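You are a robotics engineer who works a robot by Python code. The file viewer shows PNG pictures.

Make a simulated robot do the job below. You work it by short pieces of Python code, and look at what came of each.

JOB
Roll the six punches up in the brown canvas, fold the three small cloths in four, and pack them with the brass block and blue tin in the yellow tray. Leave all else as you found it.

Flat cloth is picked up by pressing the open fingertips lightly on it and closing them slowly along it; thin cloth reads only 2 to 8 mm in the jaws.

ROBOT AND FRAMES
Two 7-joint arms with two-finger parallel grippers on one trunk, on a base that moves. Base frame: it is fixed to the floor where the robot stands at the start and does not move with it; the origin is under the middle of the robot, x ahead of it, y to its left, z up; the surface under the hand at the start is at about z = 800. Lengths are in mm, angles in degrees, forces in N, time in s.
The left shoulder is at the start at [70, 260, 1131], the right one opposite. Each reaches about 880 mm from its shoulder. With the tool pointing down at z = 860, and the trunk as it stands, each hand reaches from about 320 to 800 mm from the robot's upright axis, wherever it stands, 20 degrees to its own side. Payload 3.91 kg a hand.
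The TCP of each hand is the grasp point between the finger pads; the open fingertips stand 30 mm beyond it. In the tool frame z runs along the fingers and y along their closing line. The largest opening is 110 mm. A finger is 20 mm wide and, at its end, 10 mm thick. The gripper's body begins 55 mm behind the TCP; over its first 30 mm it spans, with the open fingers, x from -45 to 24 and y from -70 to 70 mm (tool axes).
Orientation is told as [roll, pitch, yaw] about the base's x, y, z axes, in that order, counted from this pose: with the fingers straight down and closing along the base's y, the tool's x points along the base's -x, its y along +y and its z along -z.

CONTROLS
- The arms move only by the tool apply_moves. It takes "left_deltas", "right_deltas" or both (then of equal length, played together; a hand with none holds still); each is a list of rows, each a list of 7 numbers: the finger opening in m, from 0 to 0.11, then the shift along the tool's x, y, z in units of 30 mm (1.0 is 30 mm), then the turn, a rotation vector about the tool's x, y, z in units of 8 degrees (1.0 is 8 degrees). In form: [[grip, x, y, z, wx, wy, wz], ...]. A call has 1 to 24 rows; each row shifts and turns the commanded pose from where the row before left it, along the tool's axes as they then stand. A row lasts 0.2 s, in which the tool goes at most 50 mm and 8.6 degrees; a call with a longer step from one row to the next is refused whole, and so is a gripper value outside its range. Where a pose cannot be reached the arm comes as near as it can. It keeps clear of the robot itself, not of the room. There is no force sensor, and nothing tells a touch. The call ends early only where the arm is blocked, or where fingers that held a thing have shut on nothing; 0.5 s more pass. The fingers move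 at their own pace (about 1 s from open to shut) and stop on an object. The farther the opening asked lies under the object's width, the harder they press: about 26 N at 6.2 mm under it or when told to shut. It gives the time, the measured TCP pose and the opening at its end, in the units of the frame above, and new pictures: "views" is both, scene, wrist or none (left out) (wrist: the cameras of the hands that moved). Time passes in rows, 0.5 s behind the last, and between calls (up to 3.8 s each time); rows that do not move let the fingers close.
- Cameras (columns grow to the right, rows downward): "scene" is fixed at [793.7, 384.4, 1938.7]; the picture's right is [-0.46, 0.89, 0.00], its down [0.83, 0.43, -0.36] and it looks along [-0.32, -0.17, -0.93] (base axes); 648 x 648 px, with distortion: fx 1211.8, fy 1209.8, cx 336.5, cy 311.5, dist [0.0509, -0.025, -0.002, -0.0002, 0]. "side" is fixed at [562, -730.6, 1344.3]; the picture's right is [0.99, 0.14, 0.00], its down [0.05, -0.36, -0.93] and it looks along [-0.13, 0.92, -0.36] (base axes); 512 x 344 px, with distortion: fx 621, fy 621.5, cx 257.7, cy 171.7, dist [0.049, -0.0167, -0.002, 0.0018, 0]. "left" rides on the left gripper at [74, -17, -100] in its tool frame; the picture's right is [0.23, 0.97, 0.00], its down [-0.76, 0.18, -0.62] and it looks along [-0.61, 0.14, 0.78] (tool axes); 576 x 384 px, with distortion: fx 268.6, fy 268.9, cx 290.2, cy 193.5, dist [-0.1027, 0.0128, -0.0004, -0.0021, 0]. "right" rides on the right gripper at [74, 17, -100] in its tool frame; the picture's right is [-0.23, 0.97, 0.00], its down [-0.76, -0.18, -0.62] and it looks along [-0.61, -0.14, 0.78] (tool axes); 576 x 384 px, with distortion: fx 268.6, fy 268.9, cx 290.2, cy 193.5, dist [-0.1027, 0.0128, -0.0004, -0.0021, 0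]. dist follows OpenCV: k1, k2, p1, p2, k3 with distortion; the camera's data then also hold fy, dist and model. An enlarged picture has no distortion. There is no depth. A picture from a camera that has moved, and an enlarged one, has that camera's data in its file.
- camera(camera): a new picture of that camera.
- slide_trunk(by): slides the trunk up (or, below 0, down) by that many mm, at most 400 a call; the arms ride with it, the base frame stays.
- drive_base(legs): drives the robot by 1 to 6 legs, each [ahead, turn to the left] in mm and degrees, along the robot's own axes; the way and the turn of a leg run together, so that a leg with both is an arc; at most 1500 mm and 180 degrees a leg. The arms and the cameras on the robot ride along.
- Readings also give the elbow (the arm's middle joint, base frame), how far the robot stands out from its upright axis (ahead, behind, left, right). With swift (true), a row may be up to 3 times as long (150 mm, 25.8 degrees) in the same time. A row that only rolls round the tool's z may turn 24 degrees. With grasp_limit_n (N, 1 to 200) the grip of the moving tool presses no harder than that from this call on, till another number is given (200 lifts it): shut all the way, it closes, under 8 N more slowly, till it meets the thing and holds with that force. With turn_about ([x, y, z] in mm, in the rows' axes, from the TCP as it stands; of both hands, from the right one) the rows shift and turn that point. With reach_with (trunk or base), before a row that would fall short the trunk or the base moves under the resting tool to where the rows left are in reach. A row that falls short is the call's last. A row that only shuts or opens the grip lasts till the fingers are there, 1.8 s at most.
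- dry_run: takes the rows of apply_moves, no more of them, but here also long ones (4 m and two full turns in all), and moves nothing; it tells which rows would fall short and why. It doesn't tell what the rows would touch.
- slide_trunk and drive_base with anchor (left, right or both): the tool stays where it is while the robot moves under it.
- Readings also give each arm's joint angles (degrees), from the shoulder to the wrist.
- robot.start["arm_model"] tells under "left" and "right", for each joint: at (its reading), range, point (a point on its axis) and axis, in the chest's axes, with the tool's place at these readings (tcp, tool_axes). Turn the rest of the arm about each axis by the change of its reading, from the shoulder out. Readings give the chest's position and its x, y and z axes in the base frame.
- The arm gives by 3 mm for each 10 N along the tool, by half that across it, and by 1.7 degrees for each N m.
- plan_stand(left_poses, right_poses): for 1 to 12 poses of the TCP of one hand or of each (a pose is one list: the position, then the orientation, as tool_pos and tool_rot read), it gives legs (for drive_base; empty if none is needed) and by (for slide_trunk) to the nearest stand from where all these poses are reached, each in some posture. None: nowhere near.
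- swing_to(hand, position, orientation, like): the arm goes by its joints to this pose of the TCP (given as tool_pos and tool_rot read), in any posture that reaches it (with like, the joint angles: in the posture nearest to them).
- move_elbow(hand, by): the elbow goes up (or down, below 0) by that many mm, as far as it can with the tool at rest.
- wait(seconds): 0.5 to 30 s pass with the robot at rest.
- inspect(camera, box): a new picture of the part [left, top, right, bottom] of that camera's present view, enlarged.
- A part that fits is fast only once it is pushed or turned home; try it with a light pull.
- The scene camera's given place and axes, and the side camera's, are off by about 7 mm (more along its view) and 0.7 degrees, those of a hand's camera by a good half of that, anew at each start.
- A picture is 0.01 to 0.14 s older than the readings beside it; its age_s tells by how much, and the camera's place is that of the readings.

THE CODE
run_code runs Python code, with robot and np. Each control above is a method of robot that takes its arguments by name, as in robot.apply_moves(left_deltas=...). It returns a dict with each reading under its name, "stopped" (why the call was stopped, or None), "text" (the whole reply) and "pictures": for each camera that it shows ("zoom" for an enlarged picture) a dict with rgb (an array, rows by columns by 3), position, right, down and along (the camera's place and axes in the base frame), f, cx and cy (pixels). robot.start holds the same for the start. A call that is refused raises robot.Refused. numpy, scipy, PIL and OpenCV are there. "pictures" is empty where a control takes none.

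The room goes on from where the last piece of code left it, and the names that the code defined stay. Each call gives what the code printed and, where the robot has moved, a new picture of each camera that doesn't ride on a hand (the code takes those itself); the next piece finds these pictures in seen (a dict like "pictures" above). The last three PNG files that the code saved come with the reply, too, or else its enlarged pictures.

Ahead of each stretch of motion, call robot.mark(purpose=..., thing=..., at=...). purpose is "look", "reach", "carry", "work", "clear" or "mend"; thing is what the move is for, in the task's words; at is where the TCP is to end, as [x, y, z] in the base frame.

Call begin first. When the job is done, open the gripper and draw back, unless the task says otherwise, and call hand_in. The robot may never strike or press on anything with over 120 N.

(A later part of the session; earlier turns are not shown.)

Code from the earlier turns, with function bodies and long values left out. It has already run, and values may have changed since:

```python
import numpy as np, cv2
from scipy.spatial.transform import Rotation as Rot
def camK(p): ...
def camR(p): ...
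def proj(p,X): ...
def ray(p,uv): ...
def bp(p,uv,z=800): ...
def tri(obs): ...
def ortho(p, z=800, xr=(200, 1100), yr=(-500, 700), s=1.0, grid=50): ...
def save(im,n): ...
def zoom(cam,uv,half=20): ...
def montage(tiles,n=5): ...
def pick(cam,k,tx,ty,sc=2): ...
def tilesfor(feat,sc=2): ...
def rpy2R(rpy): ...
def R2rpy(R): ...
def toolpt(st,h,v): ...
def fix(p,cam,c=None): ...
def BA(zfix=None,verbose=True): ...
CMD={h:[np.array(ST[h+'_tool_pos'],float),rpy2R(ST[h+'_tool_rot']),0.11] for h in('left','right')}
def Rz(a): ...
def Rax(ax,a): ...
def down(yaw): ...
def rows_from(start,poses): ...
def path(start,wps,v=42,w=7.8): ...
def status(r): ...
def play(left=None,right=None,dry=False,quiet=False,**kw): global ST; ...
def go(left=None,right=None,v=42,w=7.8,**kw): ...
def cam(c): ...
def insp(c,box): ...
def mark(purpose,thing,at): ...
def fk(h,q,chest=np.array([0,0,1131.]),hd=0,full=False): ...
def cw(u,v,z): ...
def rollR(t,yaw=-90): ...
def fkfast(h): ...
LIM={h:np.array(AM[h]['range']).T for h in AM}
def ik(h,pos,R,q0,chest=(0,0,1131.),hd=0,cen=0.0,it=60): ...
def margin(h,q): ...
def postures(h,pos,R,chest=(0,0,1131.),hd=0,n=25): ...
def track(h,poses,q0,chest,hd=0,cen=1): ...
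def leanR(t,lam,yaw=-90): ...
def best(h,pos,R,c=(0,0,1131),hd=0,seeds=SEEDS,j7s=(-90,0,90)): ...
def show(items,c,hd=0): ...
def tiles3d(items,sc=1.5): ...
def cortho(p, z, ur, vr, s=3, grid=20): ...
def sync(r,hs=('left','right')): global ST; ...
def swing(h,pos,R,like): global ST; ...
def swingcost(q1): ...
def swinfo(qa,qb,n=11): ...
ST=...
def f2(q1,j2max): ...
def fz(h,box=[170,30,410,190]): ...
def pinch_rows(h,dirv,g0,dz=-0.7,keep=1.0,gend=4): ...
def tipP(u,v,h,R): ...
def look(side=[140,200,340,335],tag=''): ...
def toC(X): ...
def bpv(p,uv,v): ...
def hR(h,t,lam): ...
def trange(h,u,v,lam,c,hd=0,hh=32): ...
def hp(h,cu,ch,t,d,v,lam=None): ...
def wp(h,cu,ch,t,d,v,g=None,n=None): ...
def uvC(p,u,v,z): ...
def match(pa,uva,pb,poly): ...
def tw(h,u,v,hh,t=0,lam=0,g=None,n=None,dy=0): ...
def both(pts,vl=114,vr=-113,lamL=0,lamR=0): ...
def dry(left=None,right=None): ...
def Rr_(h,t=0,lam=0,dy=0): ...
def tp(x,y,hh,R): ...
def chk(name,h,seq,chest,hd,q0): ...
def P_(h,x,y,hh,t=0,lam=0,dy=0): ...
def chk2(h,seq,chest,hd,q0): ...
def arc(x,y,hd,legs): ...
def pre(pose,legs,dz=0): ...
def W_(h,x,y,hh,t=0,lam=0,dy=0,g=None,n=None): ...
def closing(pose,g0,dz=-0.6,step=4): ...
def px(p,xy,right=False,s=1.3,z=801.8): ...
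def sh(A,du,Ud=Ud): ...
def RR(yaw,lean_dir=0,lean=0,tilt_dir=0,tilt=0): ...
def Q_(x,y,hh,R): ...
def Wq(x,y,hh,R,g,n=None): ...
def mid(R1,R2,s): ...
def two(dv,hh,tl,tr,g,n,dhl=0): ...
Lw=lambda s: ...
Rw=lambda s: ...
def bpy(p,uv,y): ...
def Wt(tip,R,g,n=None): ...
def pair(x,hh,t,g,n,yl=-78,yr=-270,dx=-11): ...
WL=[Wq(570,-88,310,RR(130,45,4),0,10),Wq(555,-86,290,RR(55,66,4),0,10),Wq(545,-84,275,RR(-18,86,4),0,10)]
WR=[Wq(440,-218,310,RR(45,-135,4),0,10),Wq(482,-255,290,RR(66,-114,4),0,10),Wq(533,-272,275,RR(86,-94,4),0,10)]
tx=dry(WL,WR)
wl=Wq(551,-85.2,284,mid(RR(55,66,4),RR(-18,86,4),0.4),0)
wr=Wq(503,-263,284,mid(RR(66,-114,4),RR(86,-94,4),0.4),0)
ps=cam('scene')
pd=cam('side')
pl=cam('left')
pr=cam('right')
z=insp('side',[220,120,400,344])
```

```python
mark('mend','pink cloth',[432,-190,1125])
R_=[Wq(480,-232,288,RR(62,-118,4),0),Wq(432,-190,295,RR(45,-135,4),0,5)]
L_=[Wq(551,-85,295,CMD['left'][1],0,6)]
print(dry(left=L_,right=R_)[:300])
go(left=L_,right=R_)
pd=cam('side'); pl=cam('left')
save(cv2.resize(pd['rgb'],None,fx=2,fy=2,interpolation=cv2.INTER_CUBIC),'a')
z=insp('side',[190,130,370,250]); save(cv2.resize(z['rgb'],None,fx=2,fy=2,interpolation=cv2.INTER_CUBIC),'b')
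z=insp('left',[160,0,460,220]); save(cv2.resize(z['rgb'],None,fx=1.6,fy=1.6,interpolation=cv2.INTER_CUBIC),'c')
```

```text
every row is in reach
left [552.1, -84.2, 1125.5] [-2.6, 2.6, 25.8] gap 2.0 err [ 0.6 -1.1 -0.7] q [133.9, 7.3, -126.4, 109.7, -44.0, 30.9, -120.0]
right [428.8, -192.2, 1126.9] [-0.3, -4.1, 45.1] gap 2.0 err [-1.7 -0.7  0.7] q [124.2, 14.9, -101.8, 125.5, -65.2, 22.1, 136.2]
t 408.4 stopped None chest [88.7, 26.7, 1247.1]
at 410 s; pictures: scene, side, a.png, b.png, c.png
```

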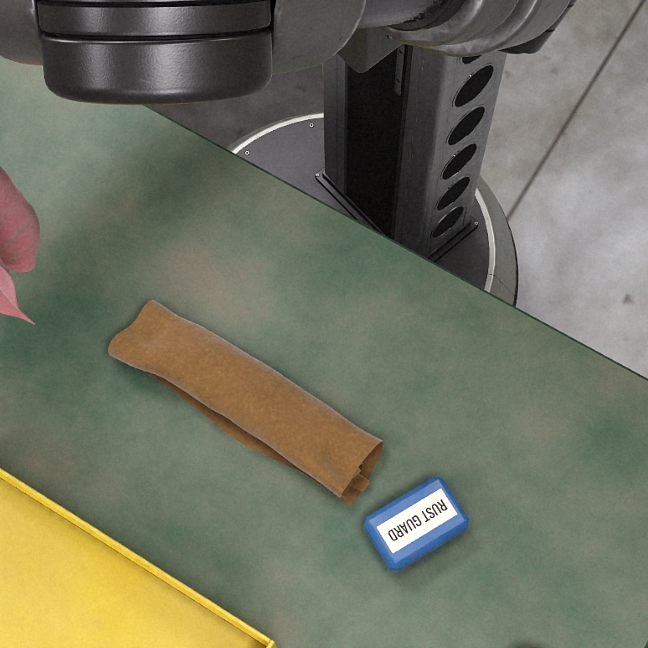

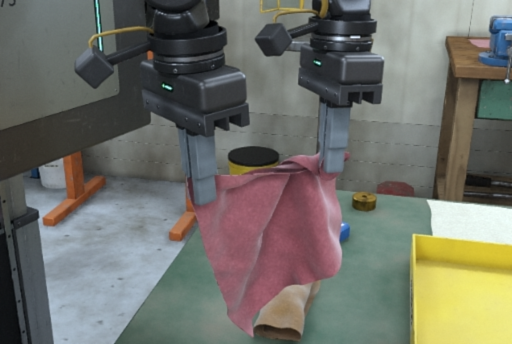

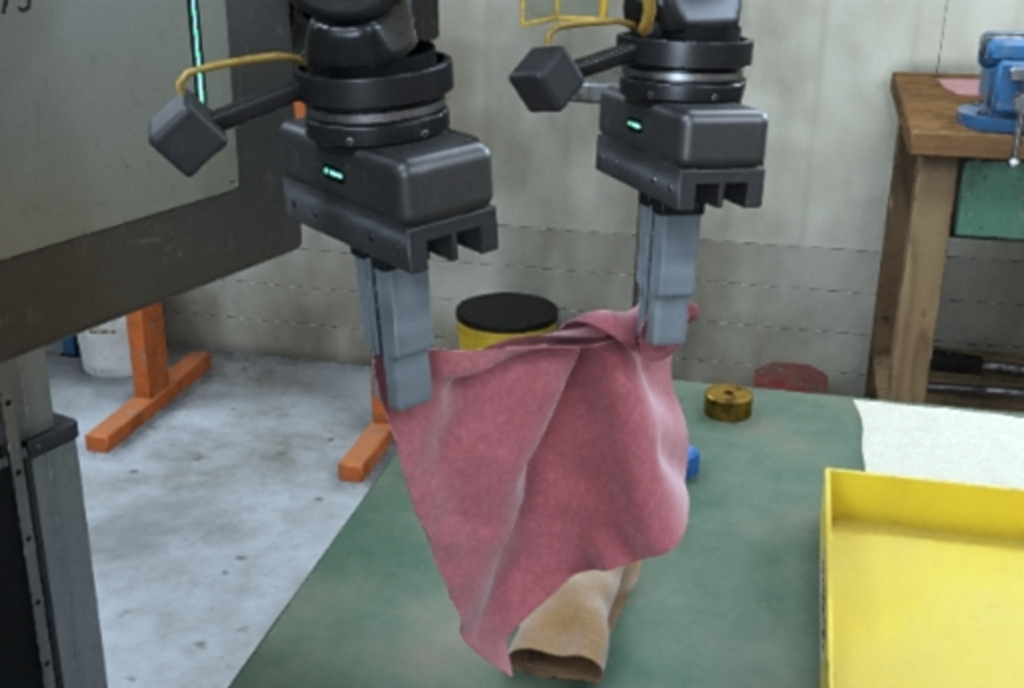

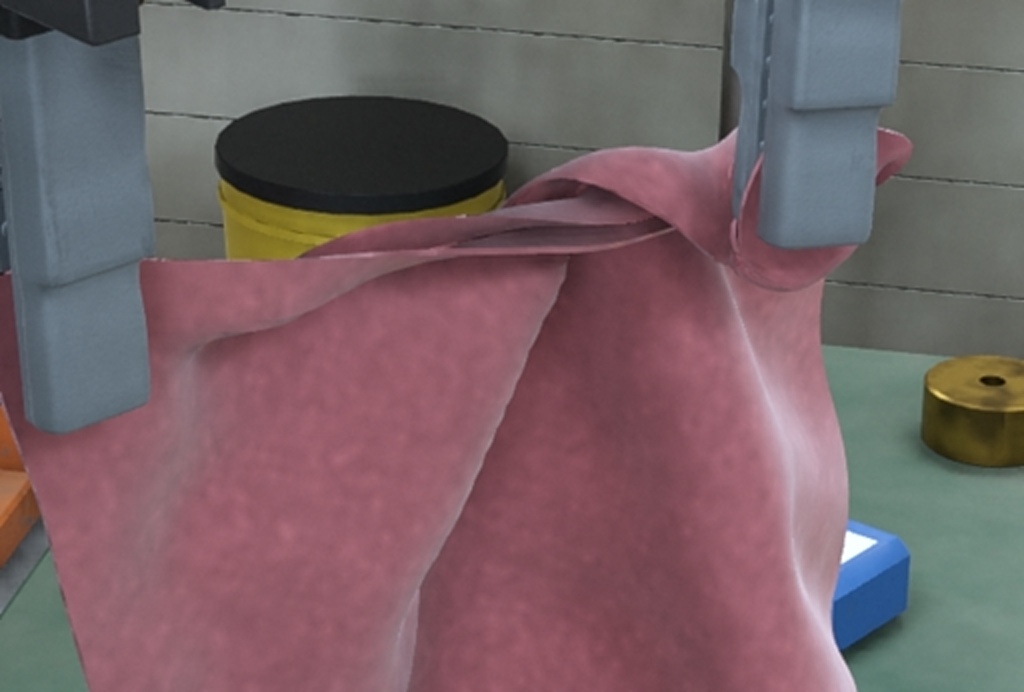

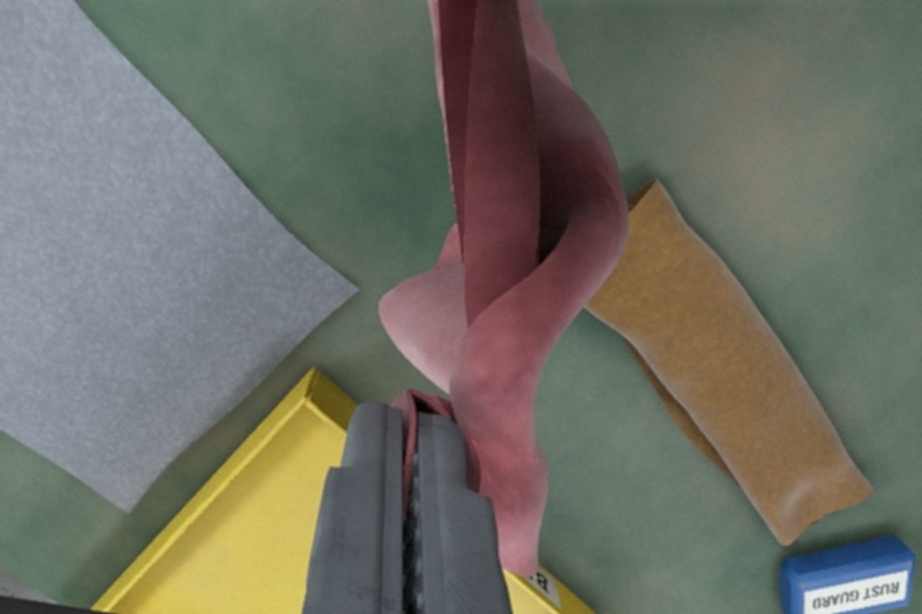

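```python
mark('mend','pink cloth',[550,-80,1175])
L_=[Wq(545,-92,325,RR(22,44,22),0,4),Wq(535,-100,355,RR(15,44,42),0,5)]
R_=[Wq(434,-190,280,RR(45,-135,4),0,4),Wq(438,-188,268,RR(45,-135,4),0,5)]
t=dry(left=L_,right=R_); print(t[:400])
if 'every row' in t:
    go(left=L_,right=R_)
    pd=cam('side'); pl=cam('left')
    z=insp('side',[170,90,400,344]); save(cv2.resize(z['rgb'],None,fx=2,fy=2,interpolation=cv2.INTER_CUBIC),'a')
    z=insp('side',[240,90,360,190]); save(cv2.resize(z['rgb'],None,fx=2,fy=2,interpolation=cv2.INTER_CUBIC),'b')
    z=insp('left',[140,0,460,220]); save(cv2.resize(z['rgb'],None,fx=1.6,fy=1.6,interpolation=cv2.INTER_CUBIC),'c')
```

```text
every row is in reach
left [550.7, -87.0, 1177.5] [-23.3, 35.7, 7.5] gap 2.0 err [ 1.3 -0.9 -1.1] q [123.2, 29.5, -118.4, 105.9, -26.5, 44.9, -132.7]
right [435.2, -190.4, 1099.4] [-0.2, -4.0, 44.7] gap 2.0 err [-1.3 -0.9  0.2] q [120.7, 13.6, -103.5, 125.0, -65.0, 18.0, 136.3]
t 412.2 stopped None chest [89.3, 26.5, 1247.1]
at 414 s; pictures: scene, side, a.png, b.png, c.png
```

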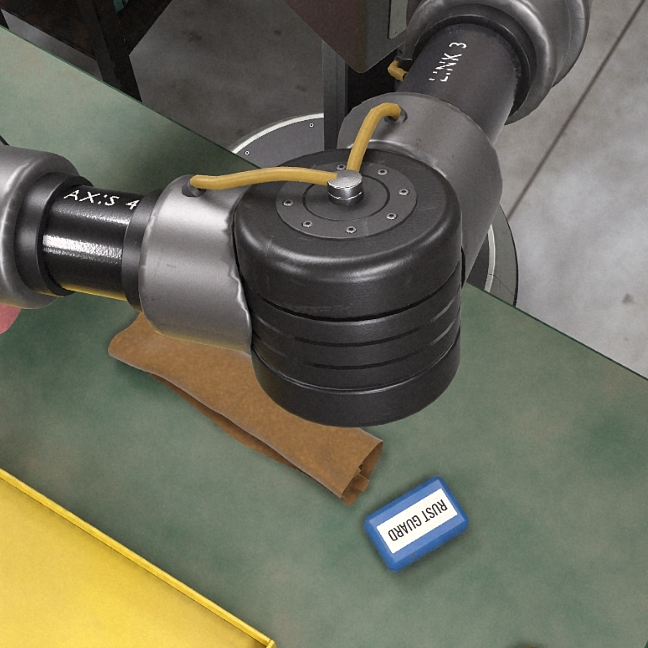

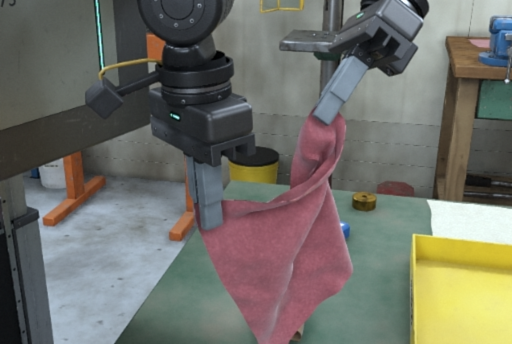

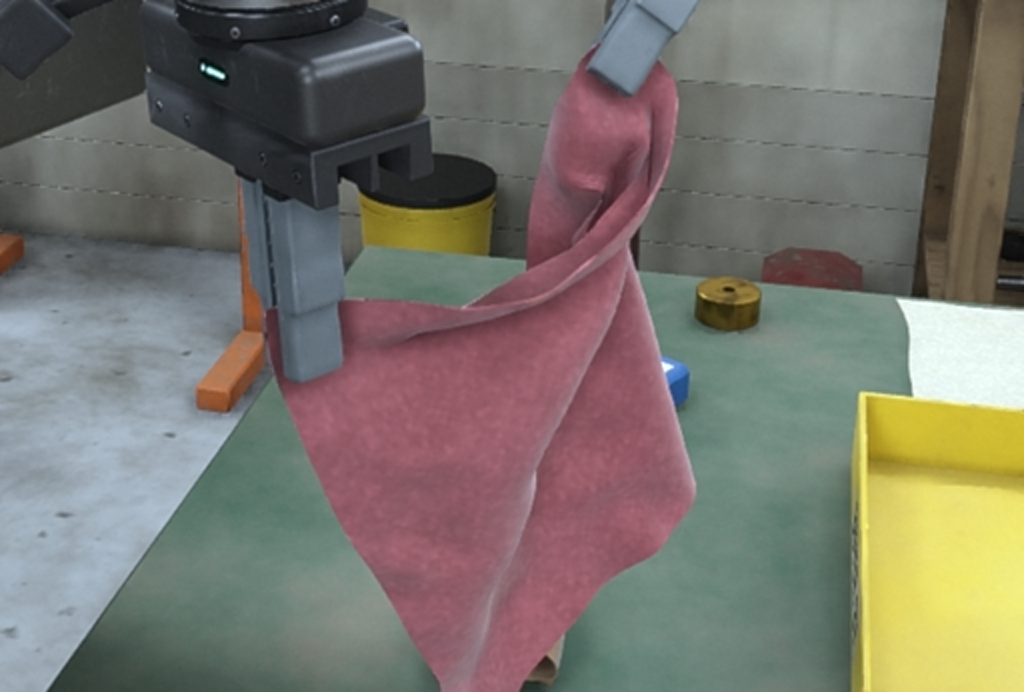

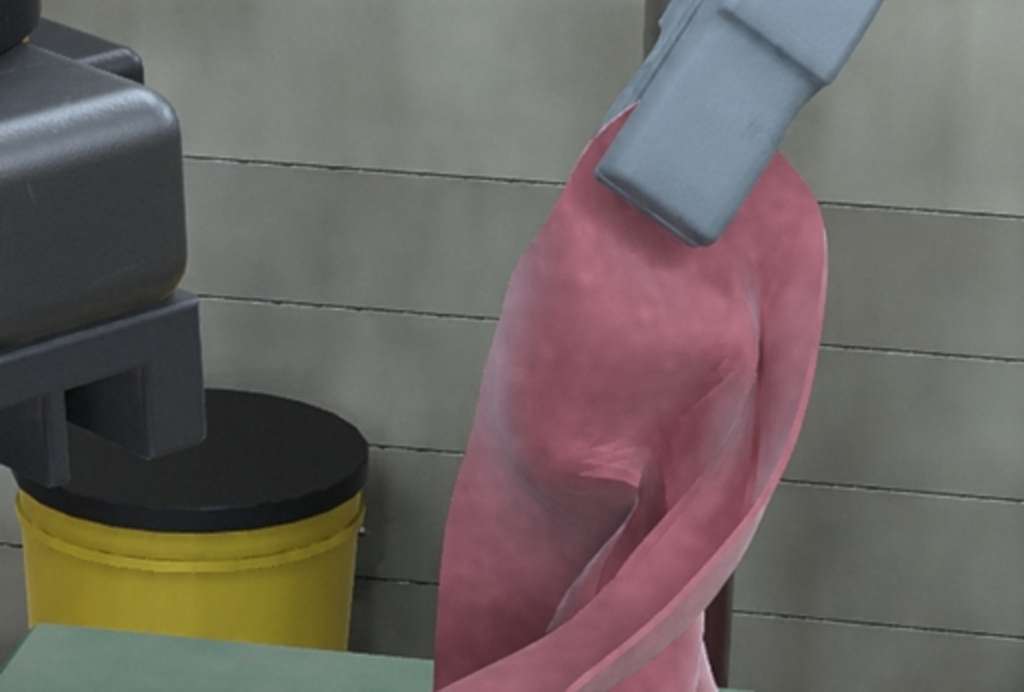

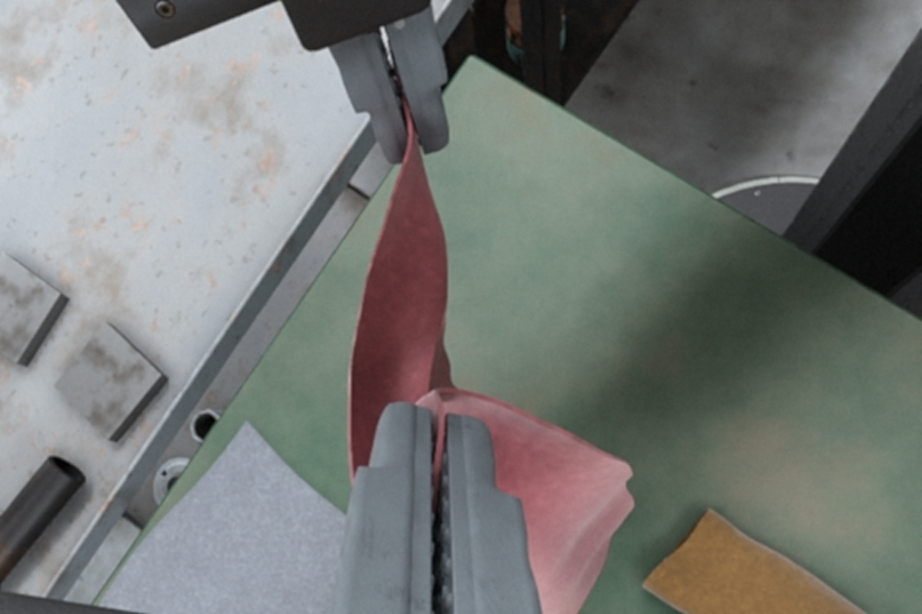

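```python
mark('mend','pink cloth',[560,-90,1110])
L_=[Wq(548,-98,335,RR(-3,62,40),0,4),Wq(560,-98,285,RR(-20,85,34),0,6)]
R_=[Wq(482,-240,268,RR(65,-115,4),0,4),Wq(545,-280,268,RR(85,-95,6),0,6)]
t=dry(left=L_,right=R_); print(t[:600])
if 'every row' in t:
    go(left=L_,right=R_)
    pd=cam('side'); pl=cam('left'); pr=cam('right')
    save(cv2.resize(pd['rgb'],None,fx=2,fy=2,interpolation=cv2.INTER_CUBIC),'a')
    save(cv2.resize(np.hstack([pl['rgb'],pr['rgb']]),None,fx=1.3,fy=1.3,interpolation=cv2.INTER_CUBIC),'c')
```

```text
every row is in reach
left [562.6, -81.7, 1110.3] [-33.0, -8.2, -17.5] gap 2.0 err [ 1.1 -0.4 -0.9] q [126.6, 27.8, -127.2, 122.6, -25.3, 5.9, -171.9]
right [542.7, -283.8, 1099.7] [-0.1, -6.0, 84.8] gap 2.0 err [-2.  -0.7  0.6] q [119.8, 16.0, -117.2, 96.3, -62.6, 29.0, 64.6]
t 417.3 stopped None chest [89.2, 26.6, 1247.1]
at 418 s; pictures: scene, side, a.png, c.png
```

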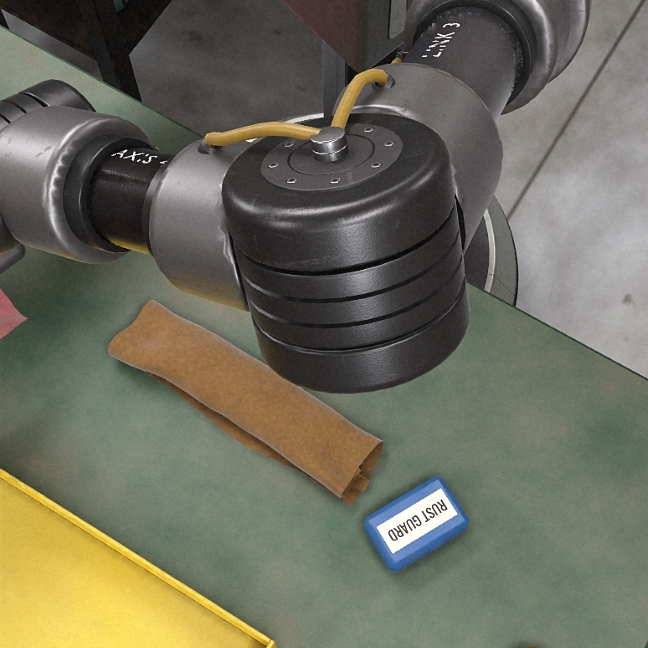

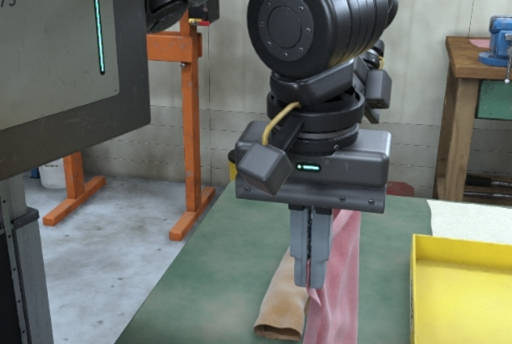

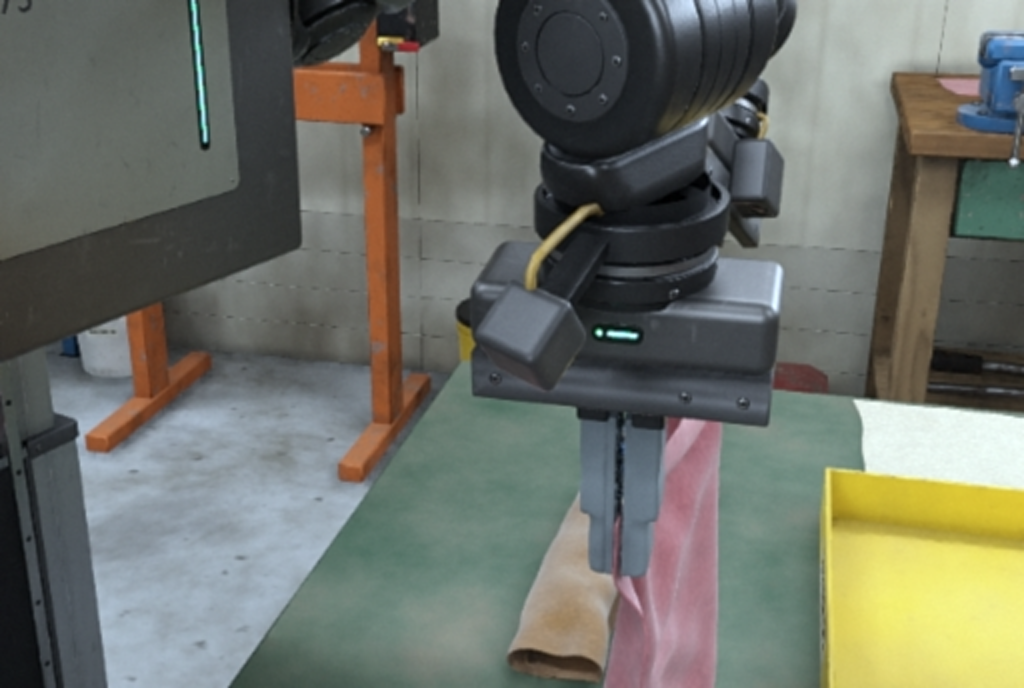

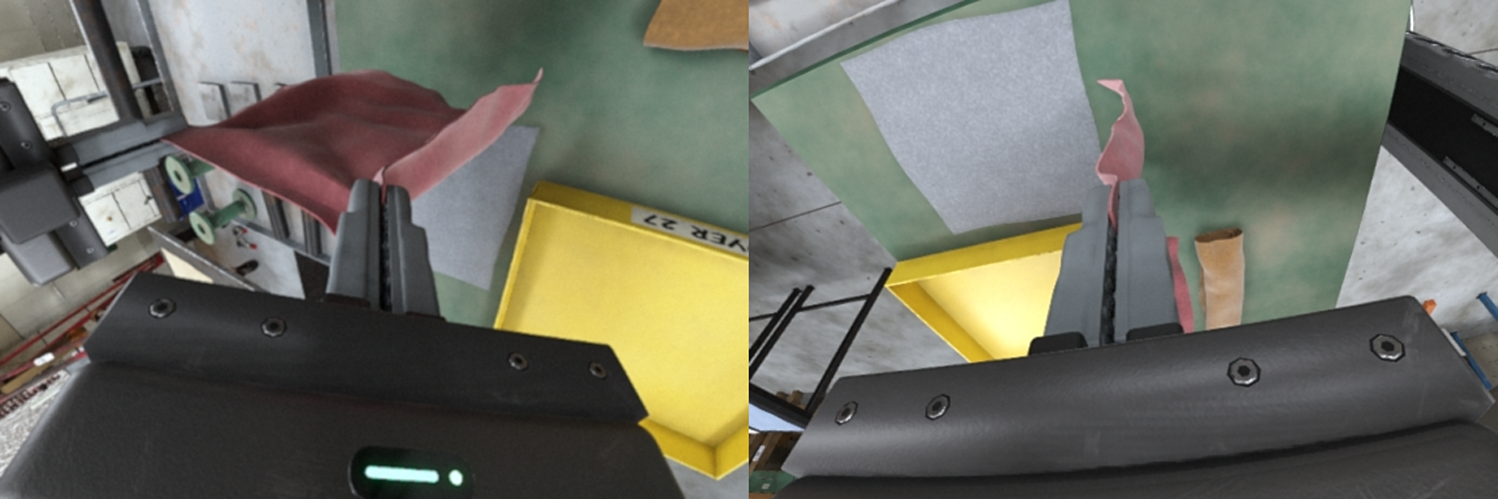

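```python
for j in robot.start['arm_model']['left']['joints'] if 'joints' in robot.start['arm_model']['left'] else []: print(j['range'])
for yaw in(-45,-70,-95):
  for lean in (34,45):
    L_=[Wq(560,-90,285,RR(yaw,85,lean),0,6)]
    print(yaw,lean,dry(left=L_)[:300])
```

```text
-45 34 left hand would fall short: row 2, 3, 4, 5, 6 (row 2: joint 3, 7 at its end (1 is at the shoulder); short by 3.0 mm and 5.0 degrees; another posture of the arm reaches the last pose; with reach_with the robot looks for a place from which the rows are in reach)
-45 45 left hand would fall short: row 2, 3, 4, 5, 6 (row 2: joint 3, 7 at its end (1 is at the shoulder); short by 3.0 mm and 4.0 degrees; another posture of the arm reaches the last pose; with reach_with the robot looks for a place from which the rows are in reach)
-70 34 left hand would fall short: row 1, 2, 3, 4, 5, 6, 7 (row 1: joint 3, 7 at its end (1 is at the shoulder); short by 2.0 mm and 3.0 degrees; another posture of the arm reaches the last pose; with reach_with the robot looks for a place from which the rows are in reach)
-70 45 left hand would fall short: row 1, 2, 3, 4, 5, 6, 7 (row 1: joint 3, 7 at its end (1 is at the shoulder); short by 2.0 mm and 4.0 degrees; another posture of the arm reaches the last pose; with reach_with the robot looks for a place from which the rows are in reach)
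-95 34 left hand would fall short: row 1, 2, 3, 4, 5, 6, 7, 8, 9, 10 (row 1: joint 3, 7 at its end (1 is at the shoulder); short by 1.0 mm and 4.0 degrees; another posture of the arm reaches the last pose; with reach_with the robot looks for a place from which the rows are in reach)
-95 45 left hand would fall short: row 1, 2, 3, 4, 5, 6, 7, 8, 9, 10 (row 1: joint 3, 7 at its end (1 is at the shoulder); short by 2.0 mm and 4.0 degrees; another posture of the arm reaches the last pose; with reach_with the robot looks for a place from which the rows are in reach)
at 419 s; pictures: scene, side
```

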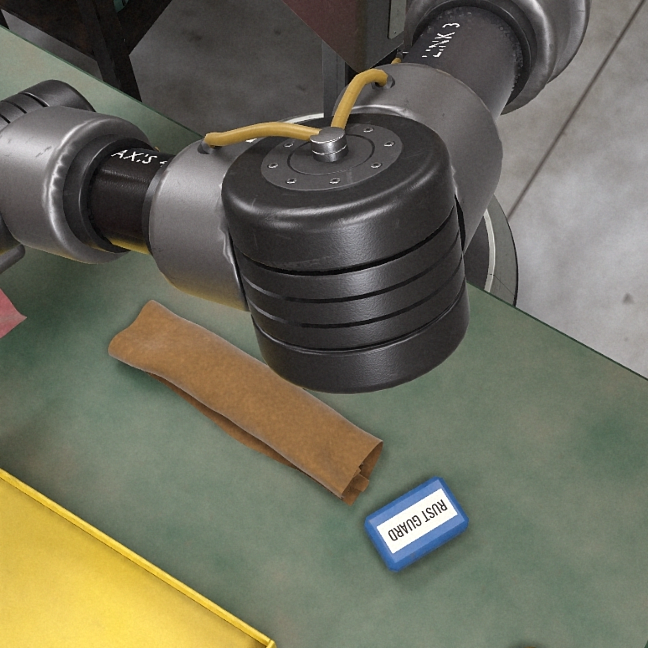

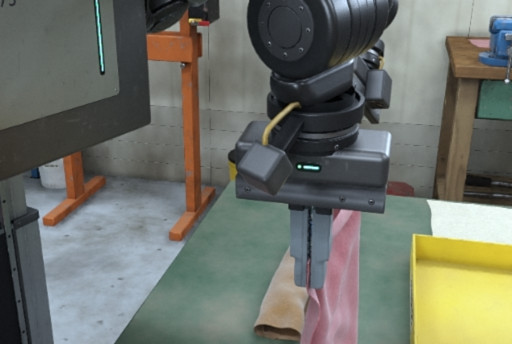

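```python
print(LIM)
ps=cam('scene'); pl=cam('left'); pr=cam('right')
print('K4',tri([(ps,(27,317)),(pl,(541/1.3,69/1.3))]))
z=insp('left',[100,20,450,250]); save(cv2.resize(z['rgb'],None,fx=2,fy=2,interpolation=cv2.INTER_CUBIC),'a')
z2=insp('right',[200,20,400,260]); save(cv2.resize(z2['rgb'],None,fx=2,fy=2,interpolation=cv2.INTER_CUBIC),'b')
```

```text
{'left': array([[ -66.,  -23., -147.,    2.,  -84., -115., -172.],
       [ 170.,  147.,  147.,  144.,   84.,  115.,  172.]]), 'right': array([[ -66.,  -23., -147.,    2.,  -84., -115., -172.],
       [ 170.,  147.,  147.,  144.,   84.,  115.,  172.]])}
K4 (array([538.3002249 , -78.11677585, 864.75186088]), [np.float64(1.6), np.float64(1.6)])
at 419 s; pictures: a.png, b.png
```

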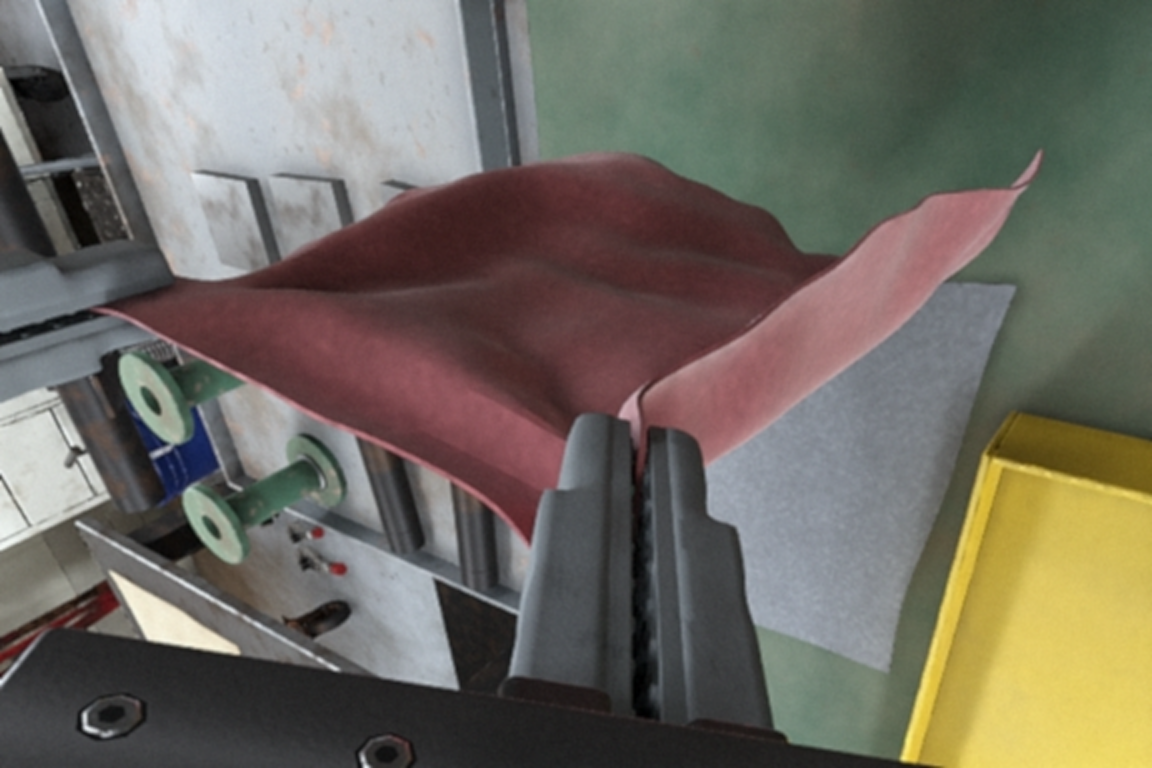

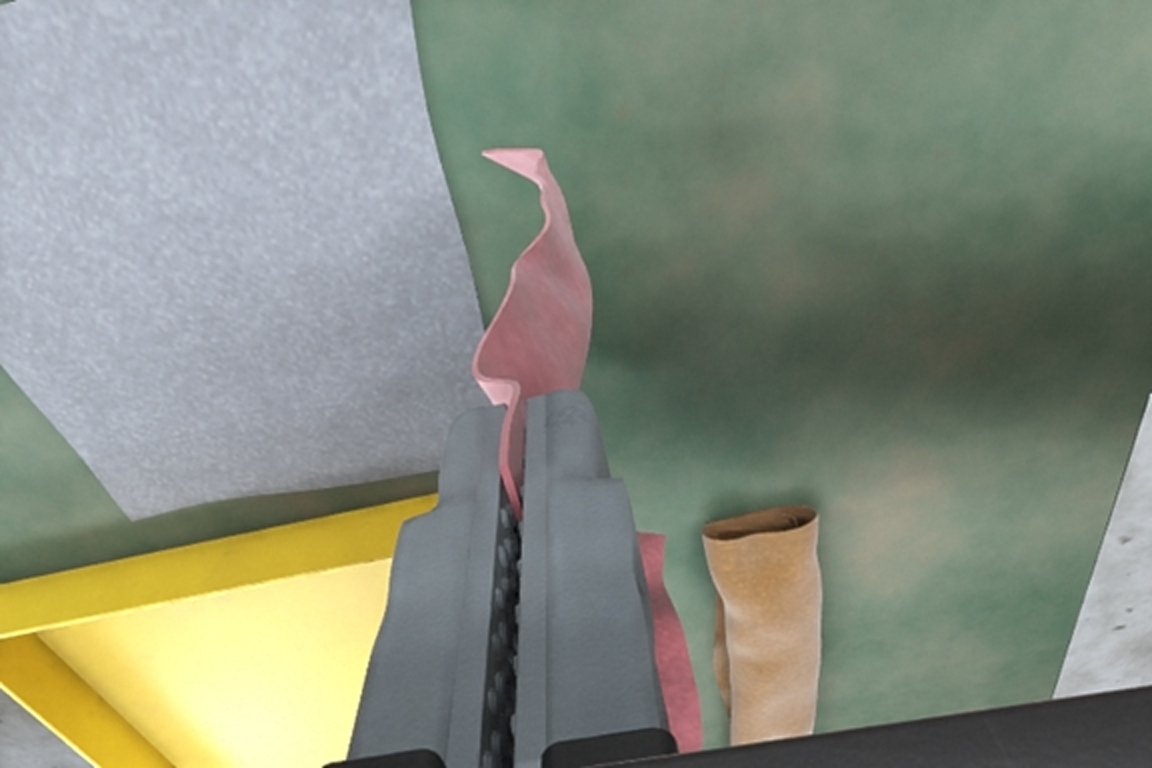

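```python
def seqL(y):
    return [Wq(566,-82,228,RR(y[0],85,34),0,3),Wq(540,-96,205,RR(y[1],88,34),0,2),Wq(500,-93,180,RR(y[2],95,32),0,2),Wq(435,-88,130,RR(y[3],105,30),0,3),Wq(365,-82,75,RR(y[4],115,30),0,3)]
R_=[Wq(548,-279,232,RR(85,-95,6),0,3),Wq(522,-293,212,RR(85,-95,6),0,2),Wq(482,-290,175,RR(85,-95,6,175,5),0,2),Wq(417,-285,122,RR(85,-95,6,175,12),0,3),Wq(347,-279,66,RR(85,-95,6,175,20),0,3)]
for y in ([-20]*5,[-18,-15,-12,-10,-10],[-15,-10,-5,0,0],[-15,-8,0,5,10]):
    print(y,dry(left=seqL(y),right=R_)[:300])
```

```text
[-20, -20, -20, -20, -20] left hand would fall short: row 2, 3, 13 (row 2: joint 3, 7 at its end (1 is at the shoulder); short by 11.0 mm and 0.0 degrees; another posture of the arm reaches the last pose; with reach_with the robot looks for a place from which the rows are in reach)
right hand would fall short: row 13 (row 13
[-18, -15, -12, -10, -10] left hand would fall short: row 3 (row 3: joint 3, 7 at its end (1 is at the shoulder); short by 9.0 mm and 0.0 degrees; another posture of the arm reaches the last pose; with reach_with the robot looks for a place from which the rows are in reach)
right hand would fall short: row 13 (row 13: joint 
[-15, -10, -5, 0, 0] right hand would fall short: row 13 (row 13: joint 3, 4 at its end (1 is at the shoulder); short by 7.0 mm and 1.0 degrees; the last pose is in reach with the trunk moved by 50.0 mm; with reach_with the robot looks for a place from which the rows are in reach)
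[-15, -8, 0, 5, 10] right hand would fall short: row 13 (row 13: joint 3, 4 at its end (1 is at the shoulder); short by 7.0 mm and 1.0 degrees; the last pose is in reach with the trunk moved by 50.0 mm; with reach_with the robot looks for a place from which the rows are in reach)
at 419 s; pictures: scene, side
```

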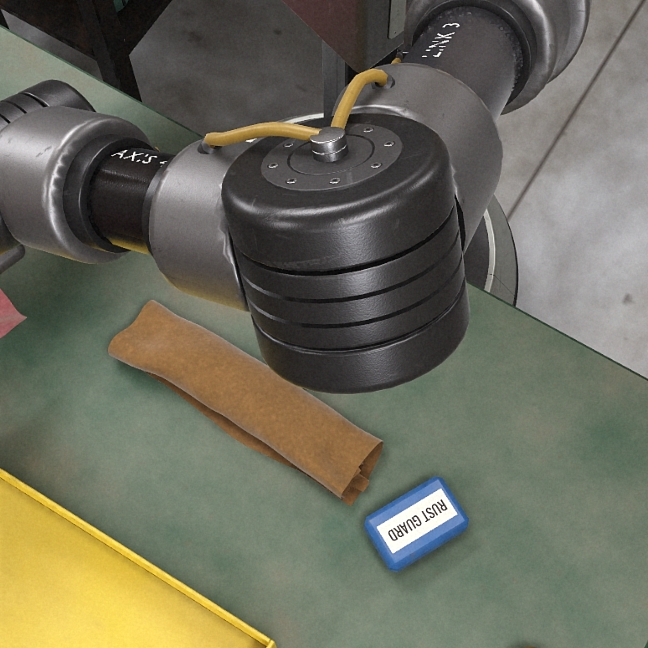

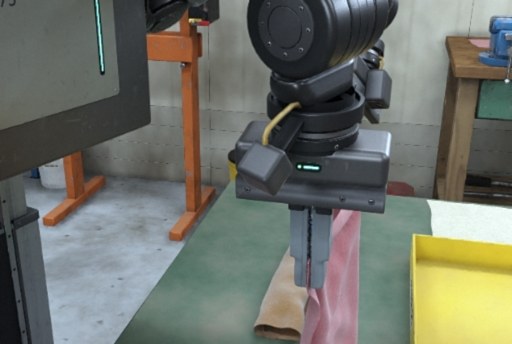

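```python
L_=seqL([-13,-10,-8,-8,-8])[:4]
t=dry(left=L_,right=R_[:4]); print(t[:300])
if 'every row' in t:
    mark('mend','pink cloth',[435,-75,960])
    go(left=L_,right=R_[:4])
    pd=cam('side'); pl=cam('left'); pr=cam('right')
    save(cv2.resize(np.hstack([pl['rgb'],pr['rgb']]),None,fx=1.3,fy=1.3,interpolation=cv2.INTER_CUBIC),'c')
```

```text
every row is in reach
left [431.2, -75.3, 956.4] [-28.1, -11.4, -5.2] gap 2.0 err [ 0.1 -1.8 -0.9] q [107.6, 2.3, -128.9, 140.4, -39.4, -43.7, -135.6]
right [408.0, -288.1, 953.2] [-12.1, -6.2, 86.1] gap 2.0 err [-2.5 -0.5  0.7] q [105.9, 28.5, -123.0, 133.5, -53.9, -17.2, 80.3]
t 421.8 stopped None chest [88.4, 25.5, 1247.4]
at 422 s; pictures: scene, side, c.png
```

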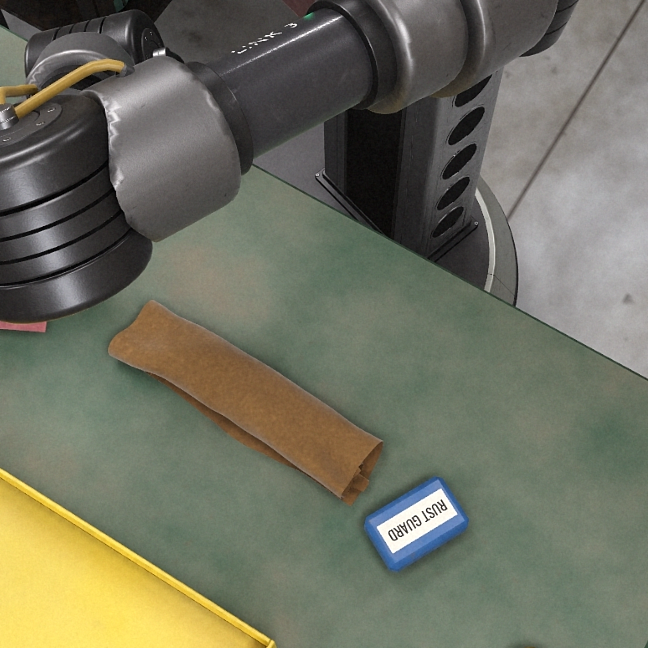

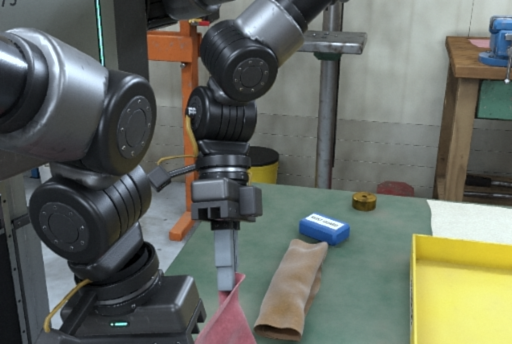

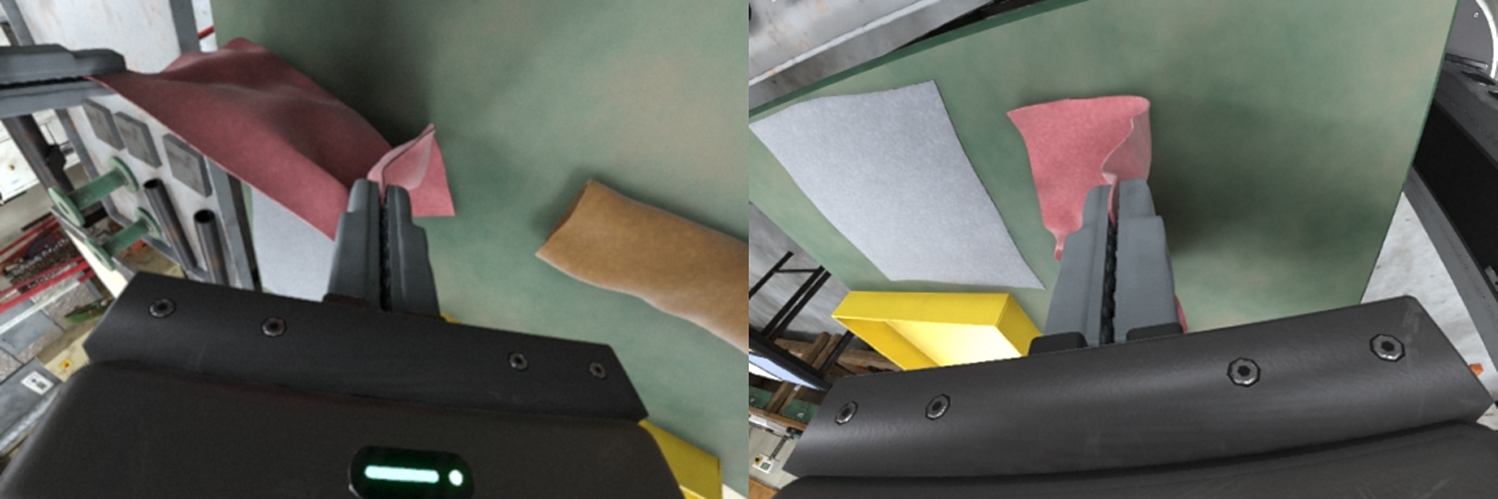

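```python
z=insp('left',[200,20,420,220]); save(cv2.resize(z['rgb'],None,fx=2,fy=2,interpolation=cv2.INTER_CUBIC),'a')
z2=insp('right',[150,40,390,260]); save(cv2.resize(z2['rgb'],None,fx=2,fy=2,interpolation=cv2.INTER_CUBIC),'b')
ps=cam('scene')
print('K4',bp(ps,(45,332),802),px(pl,(454,215)),'L bend',px(pl,(433,125)),'K1',px(pr,(1007,112),True),px(pr,(1148,98),True),px(pr,(1060,260),True),px(pr,(1040,230),True))
```

```text
K4 [528.74116164 -78.90080745 802.        ] [529.5 -79.6] L bend [ 456.5 -112.6] K1 [ 530.5 -292.9] [ 423.5 -276. ] [ 566.2 -129.2] [ 566.6 -174.3]
at 422 s; pictures: a.png, b.png
```

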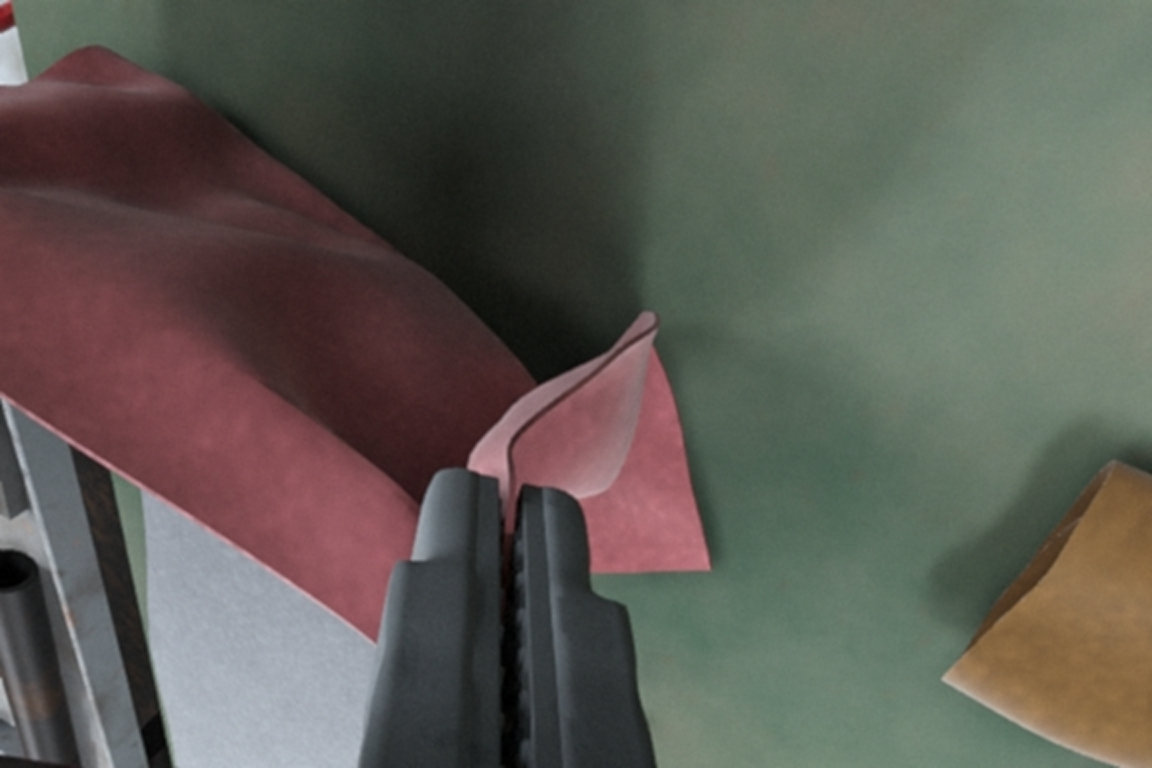

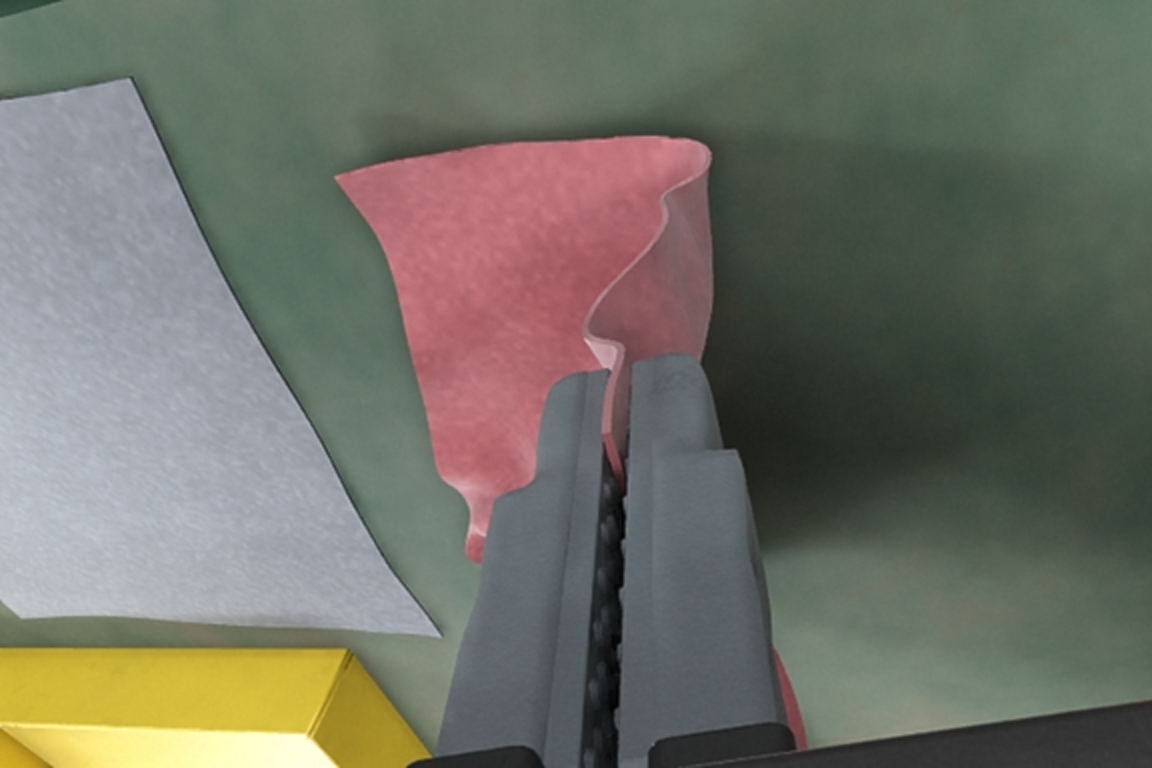

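```python
for yw in(-45,-40,-35,-30):
    L_=[Wq(415,-76,118,RR(-25,95,30),0,3),Wq(385,-66,92,RR(yw,95,32),0,3),Wq(352,-63,60,RR(yw,100,32),0,3)]
    R_=[Wq(400,-283,108,RR(85,-95,6,175,10),0,3),Wq(368,-280,80,RR(85,-95,6,175,10),0,3),Wq(335,-277,48,RR(85,-95,6,175,10),0,3)]
    t=dry(left=L_,right=R_); print(yw,t[:400])
    if 'every row' in t: break
if 'every row' in t:
    mark('mend','pink cloth',[352,-50,890])
    go(left=L_,right=R_)
    pl=cam('left'); pr=cam('right')
    save(cv2.resize(np.hstack([pl['rgb'],pr['rgb']]),None,fx=1.3,fy=1.3,interpolation=cv2.INTER_CUBIC),'c')
```

```text
-45 every row is in reach
left [349.4, -49.3, 886.0] [-19.9, -26.0, -40.6] gap 2.0 err [ 0.2 -2.  -0.7] q [93.5, -15.5, -139.1, 143.2, -46.5, -67.5, -153.0]
right [327.9, -277.5, 879.5] [-10.1, -6.2, 85.8] gap 2.0 err [-1.7  2.2  0.8] q [92.5, 28.7, -127.7, 140.5, -55.0, -35.3, 83.5]
t 424.6 stopped None chest [89.1, 26.7, 1246.5]
at 425 s; pictures: scene, side, c.png
```

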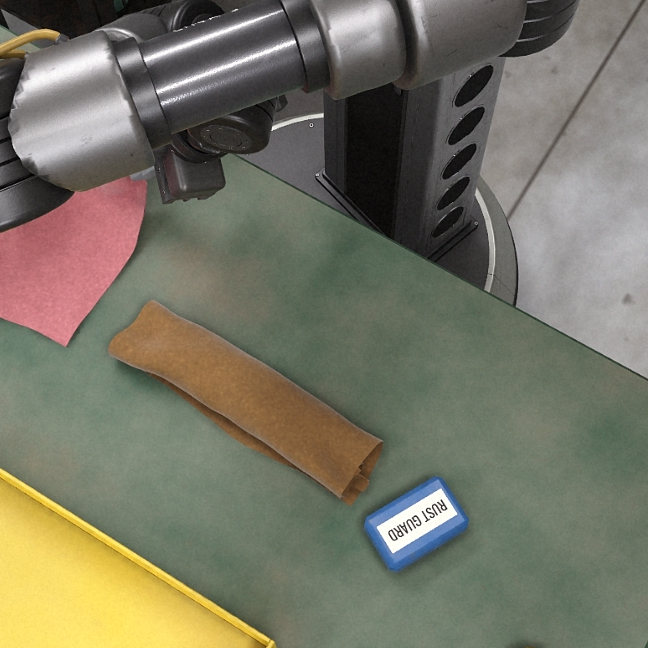

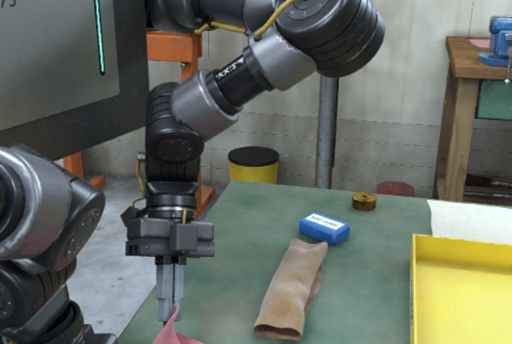

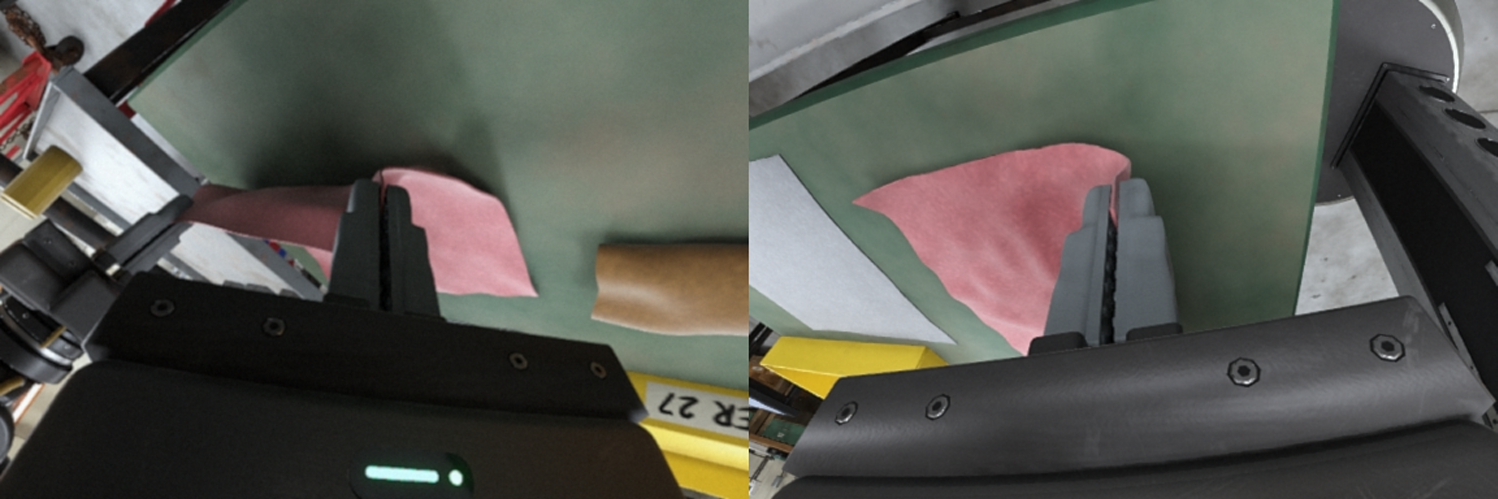

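```python
ps=cam('scene')
print('K4',bp(ps,(67,346),802),px(pl,(537,296)),'K1',px(pr,(852,202),True))
print('left edge',[px(pl,q) for q in[(537,296),(520,245),(497,198),(450,176)]])
print('right edge',[px(pr,q,True) for q in[(852,202),(900,183),(950,170),(1020,152),(1070,143)]])
print('far edge',[px(pr,q,True) for q in[(880,215),(905,238),(920,262),(950,295),(1000,335),(1027,354)]],[bp(ps,q,802)[:2].round(1) for q in[(40,333),(20,323),(0,318)]])
z=insp('left',[220,90,380,210]); save(cv2.resize(z['rgb'],None,fx=1.6,fy=1.6,interpolation=cv2.INTER_CUBIC),'a')
z2=insp('right',[200,90,360,210]); save(cv2.resize(z2['rgb'],None,fx=1.6,fy=1.6,interpolation=cv2.INTER_CUBIC),'b')
z3=insp('left',[90,100,270,220]); save(cv2.resize(np.clip(z3['rgb']*1.6,0,255).astype(np.uint8),None,fx=1.6,fy=1.6,interpolation=cv2.INTER_CUBIC),'c')
```

```text
K4 [531.67967446 -51.65091492 802.        ] [531.1 -53.6] K1 [ 550.4 -282.8]
left edge [array([531.1, -53.6]), array([462. , -47.4]), array([415.1, -47.3]), array([392.5, -68.9])]
right edge [array([ 550.4, -282.8]), array([ 492.6, -286. ]), array([ 448., -285.]), array([ 396.5, -284.2]), array([ 366.2, -282.1])]
far edge [array([ 535.8, -266.6]), array([ 533.4, -241.8]), array([ 542.9, -214.8]), array([ 547.8, -169.1]), array([538.7, -98. ]), array([529.8, -56.7])] [array([531.9, -82.8]), array([ 531.7, -106.1]), array([ 536. , -126.8])]
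at 425 s; pictures: a.png, b.png, c.png
```

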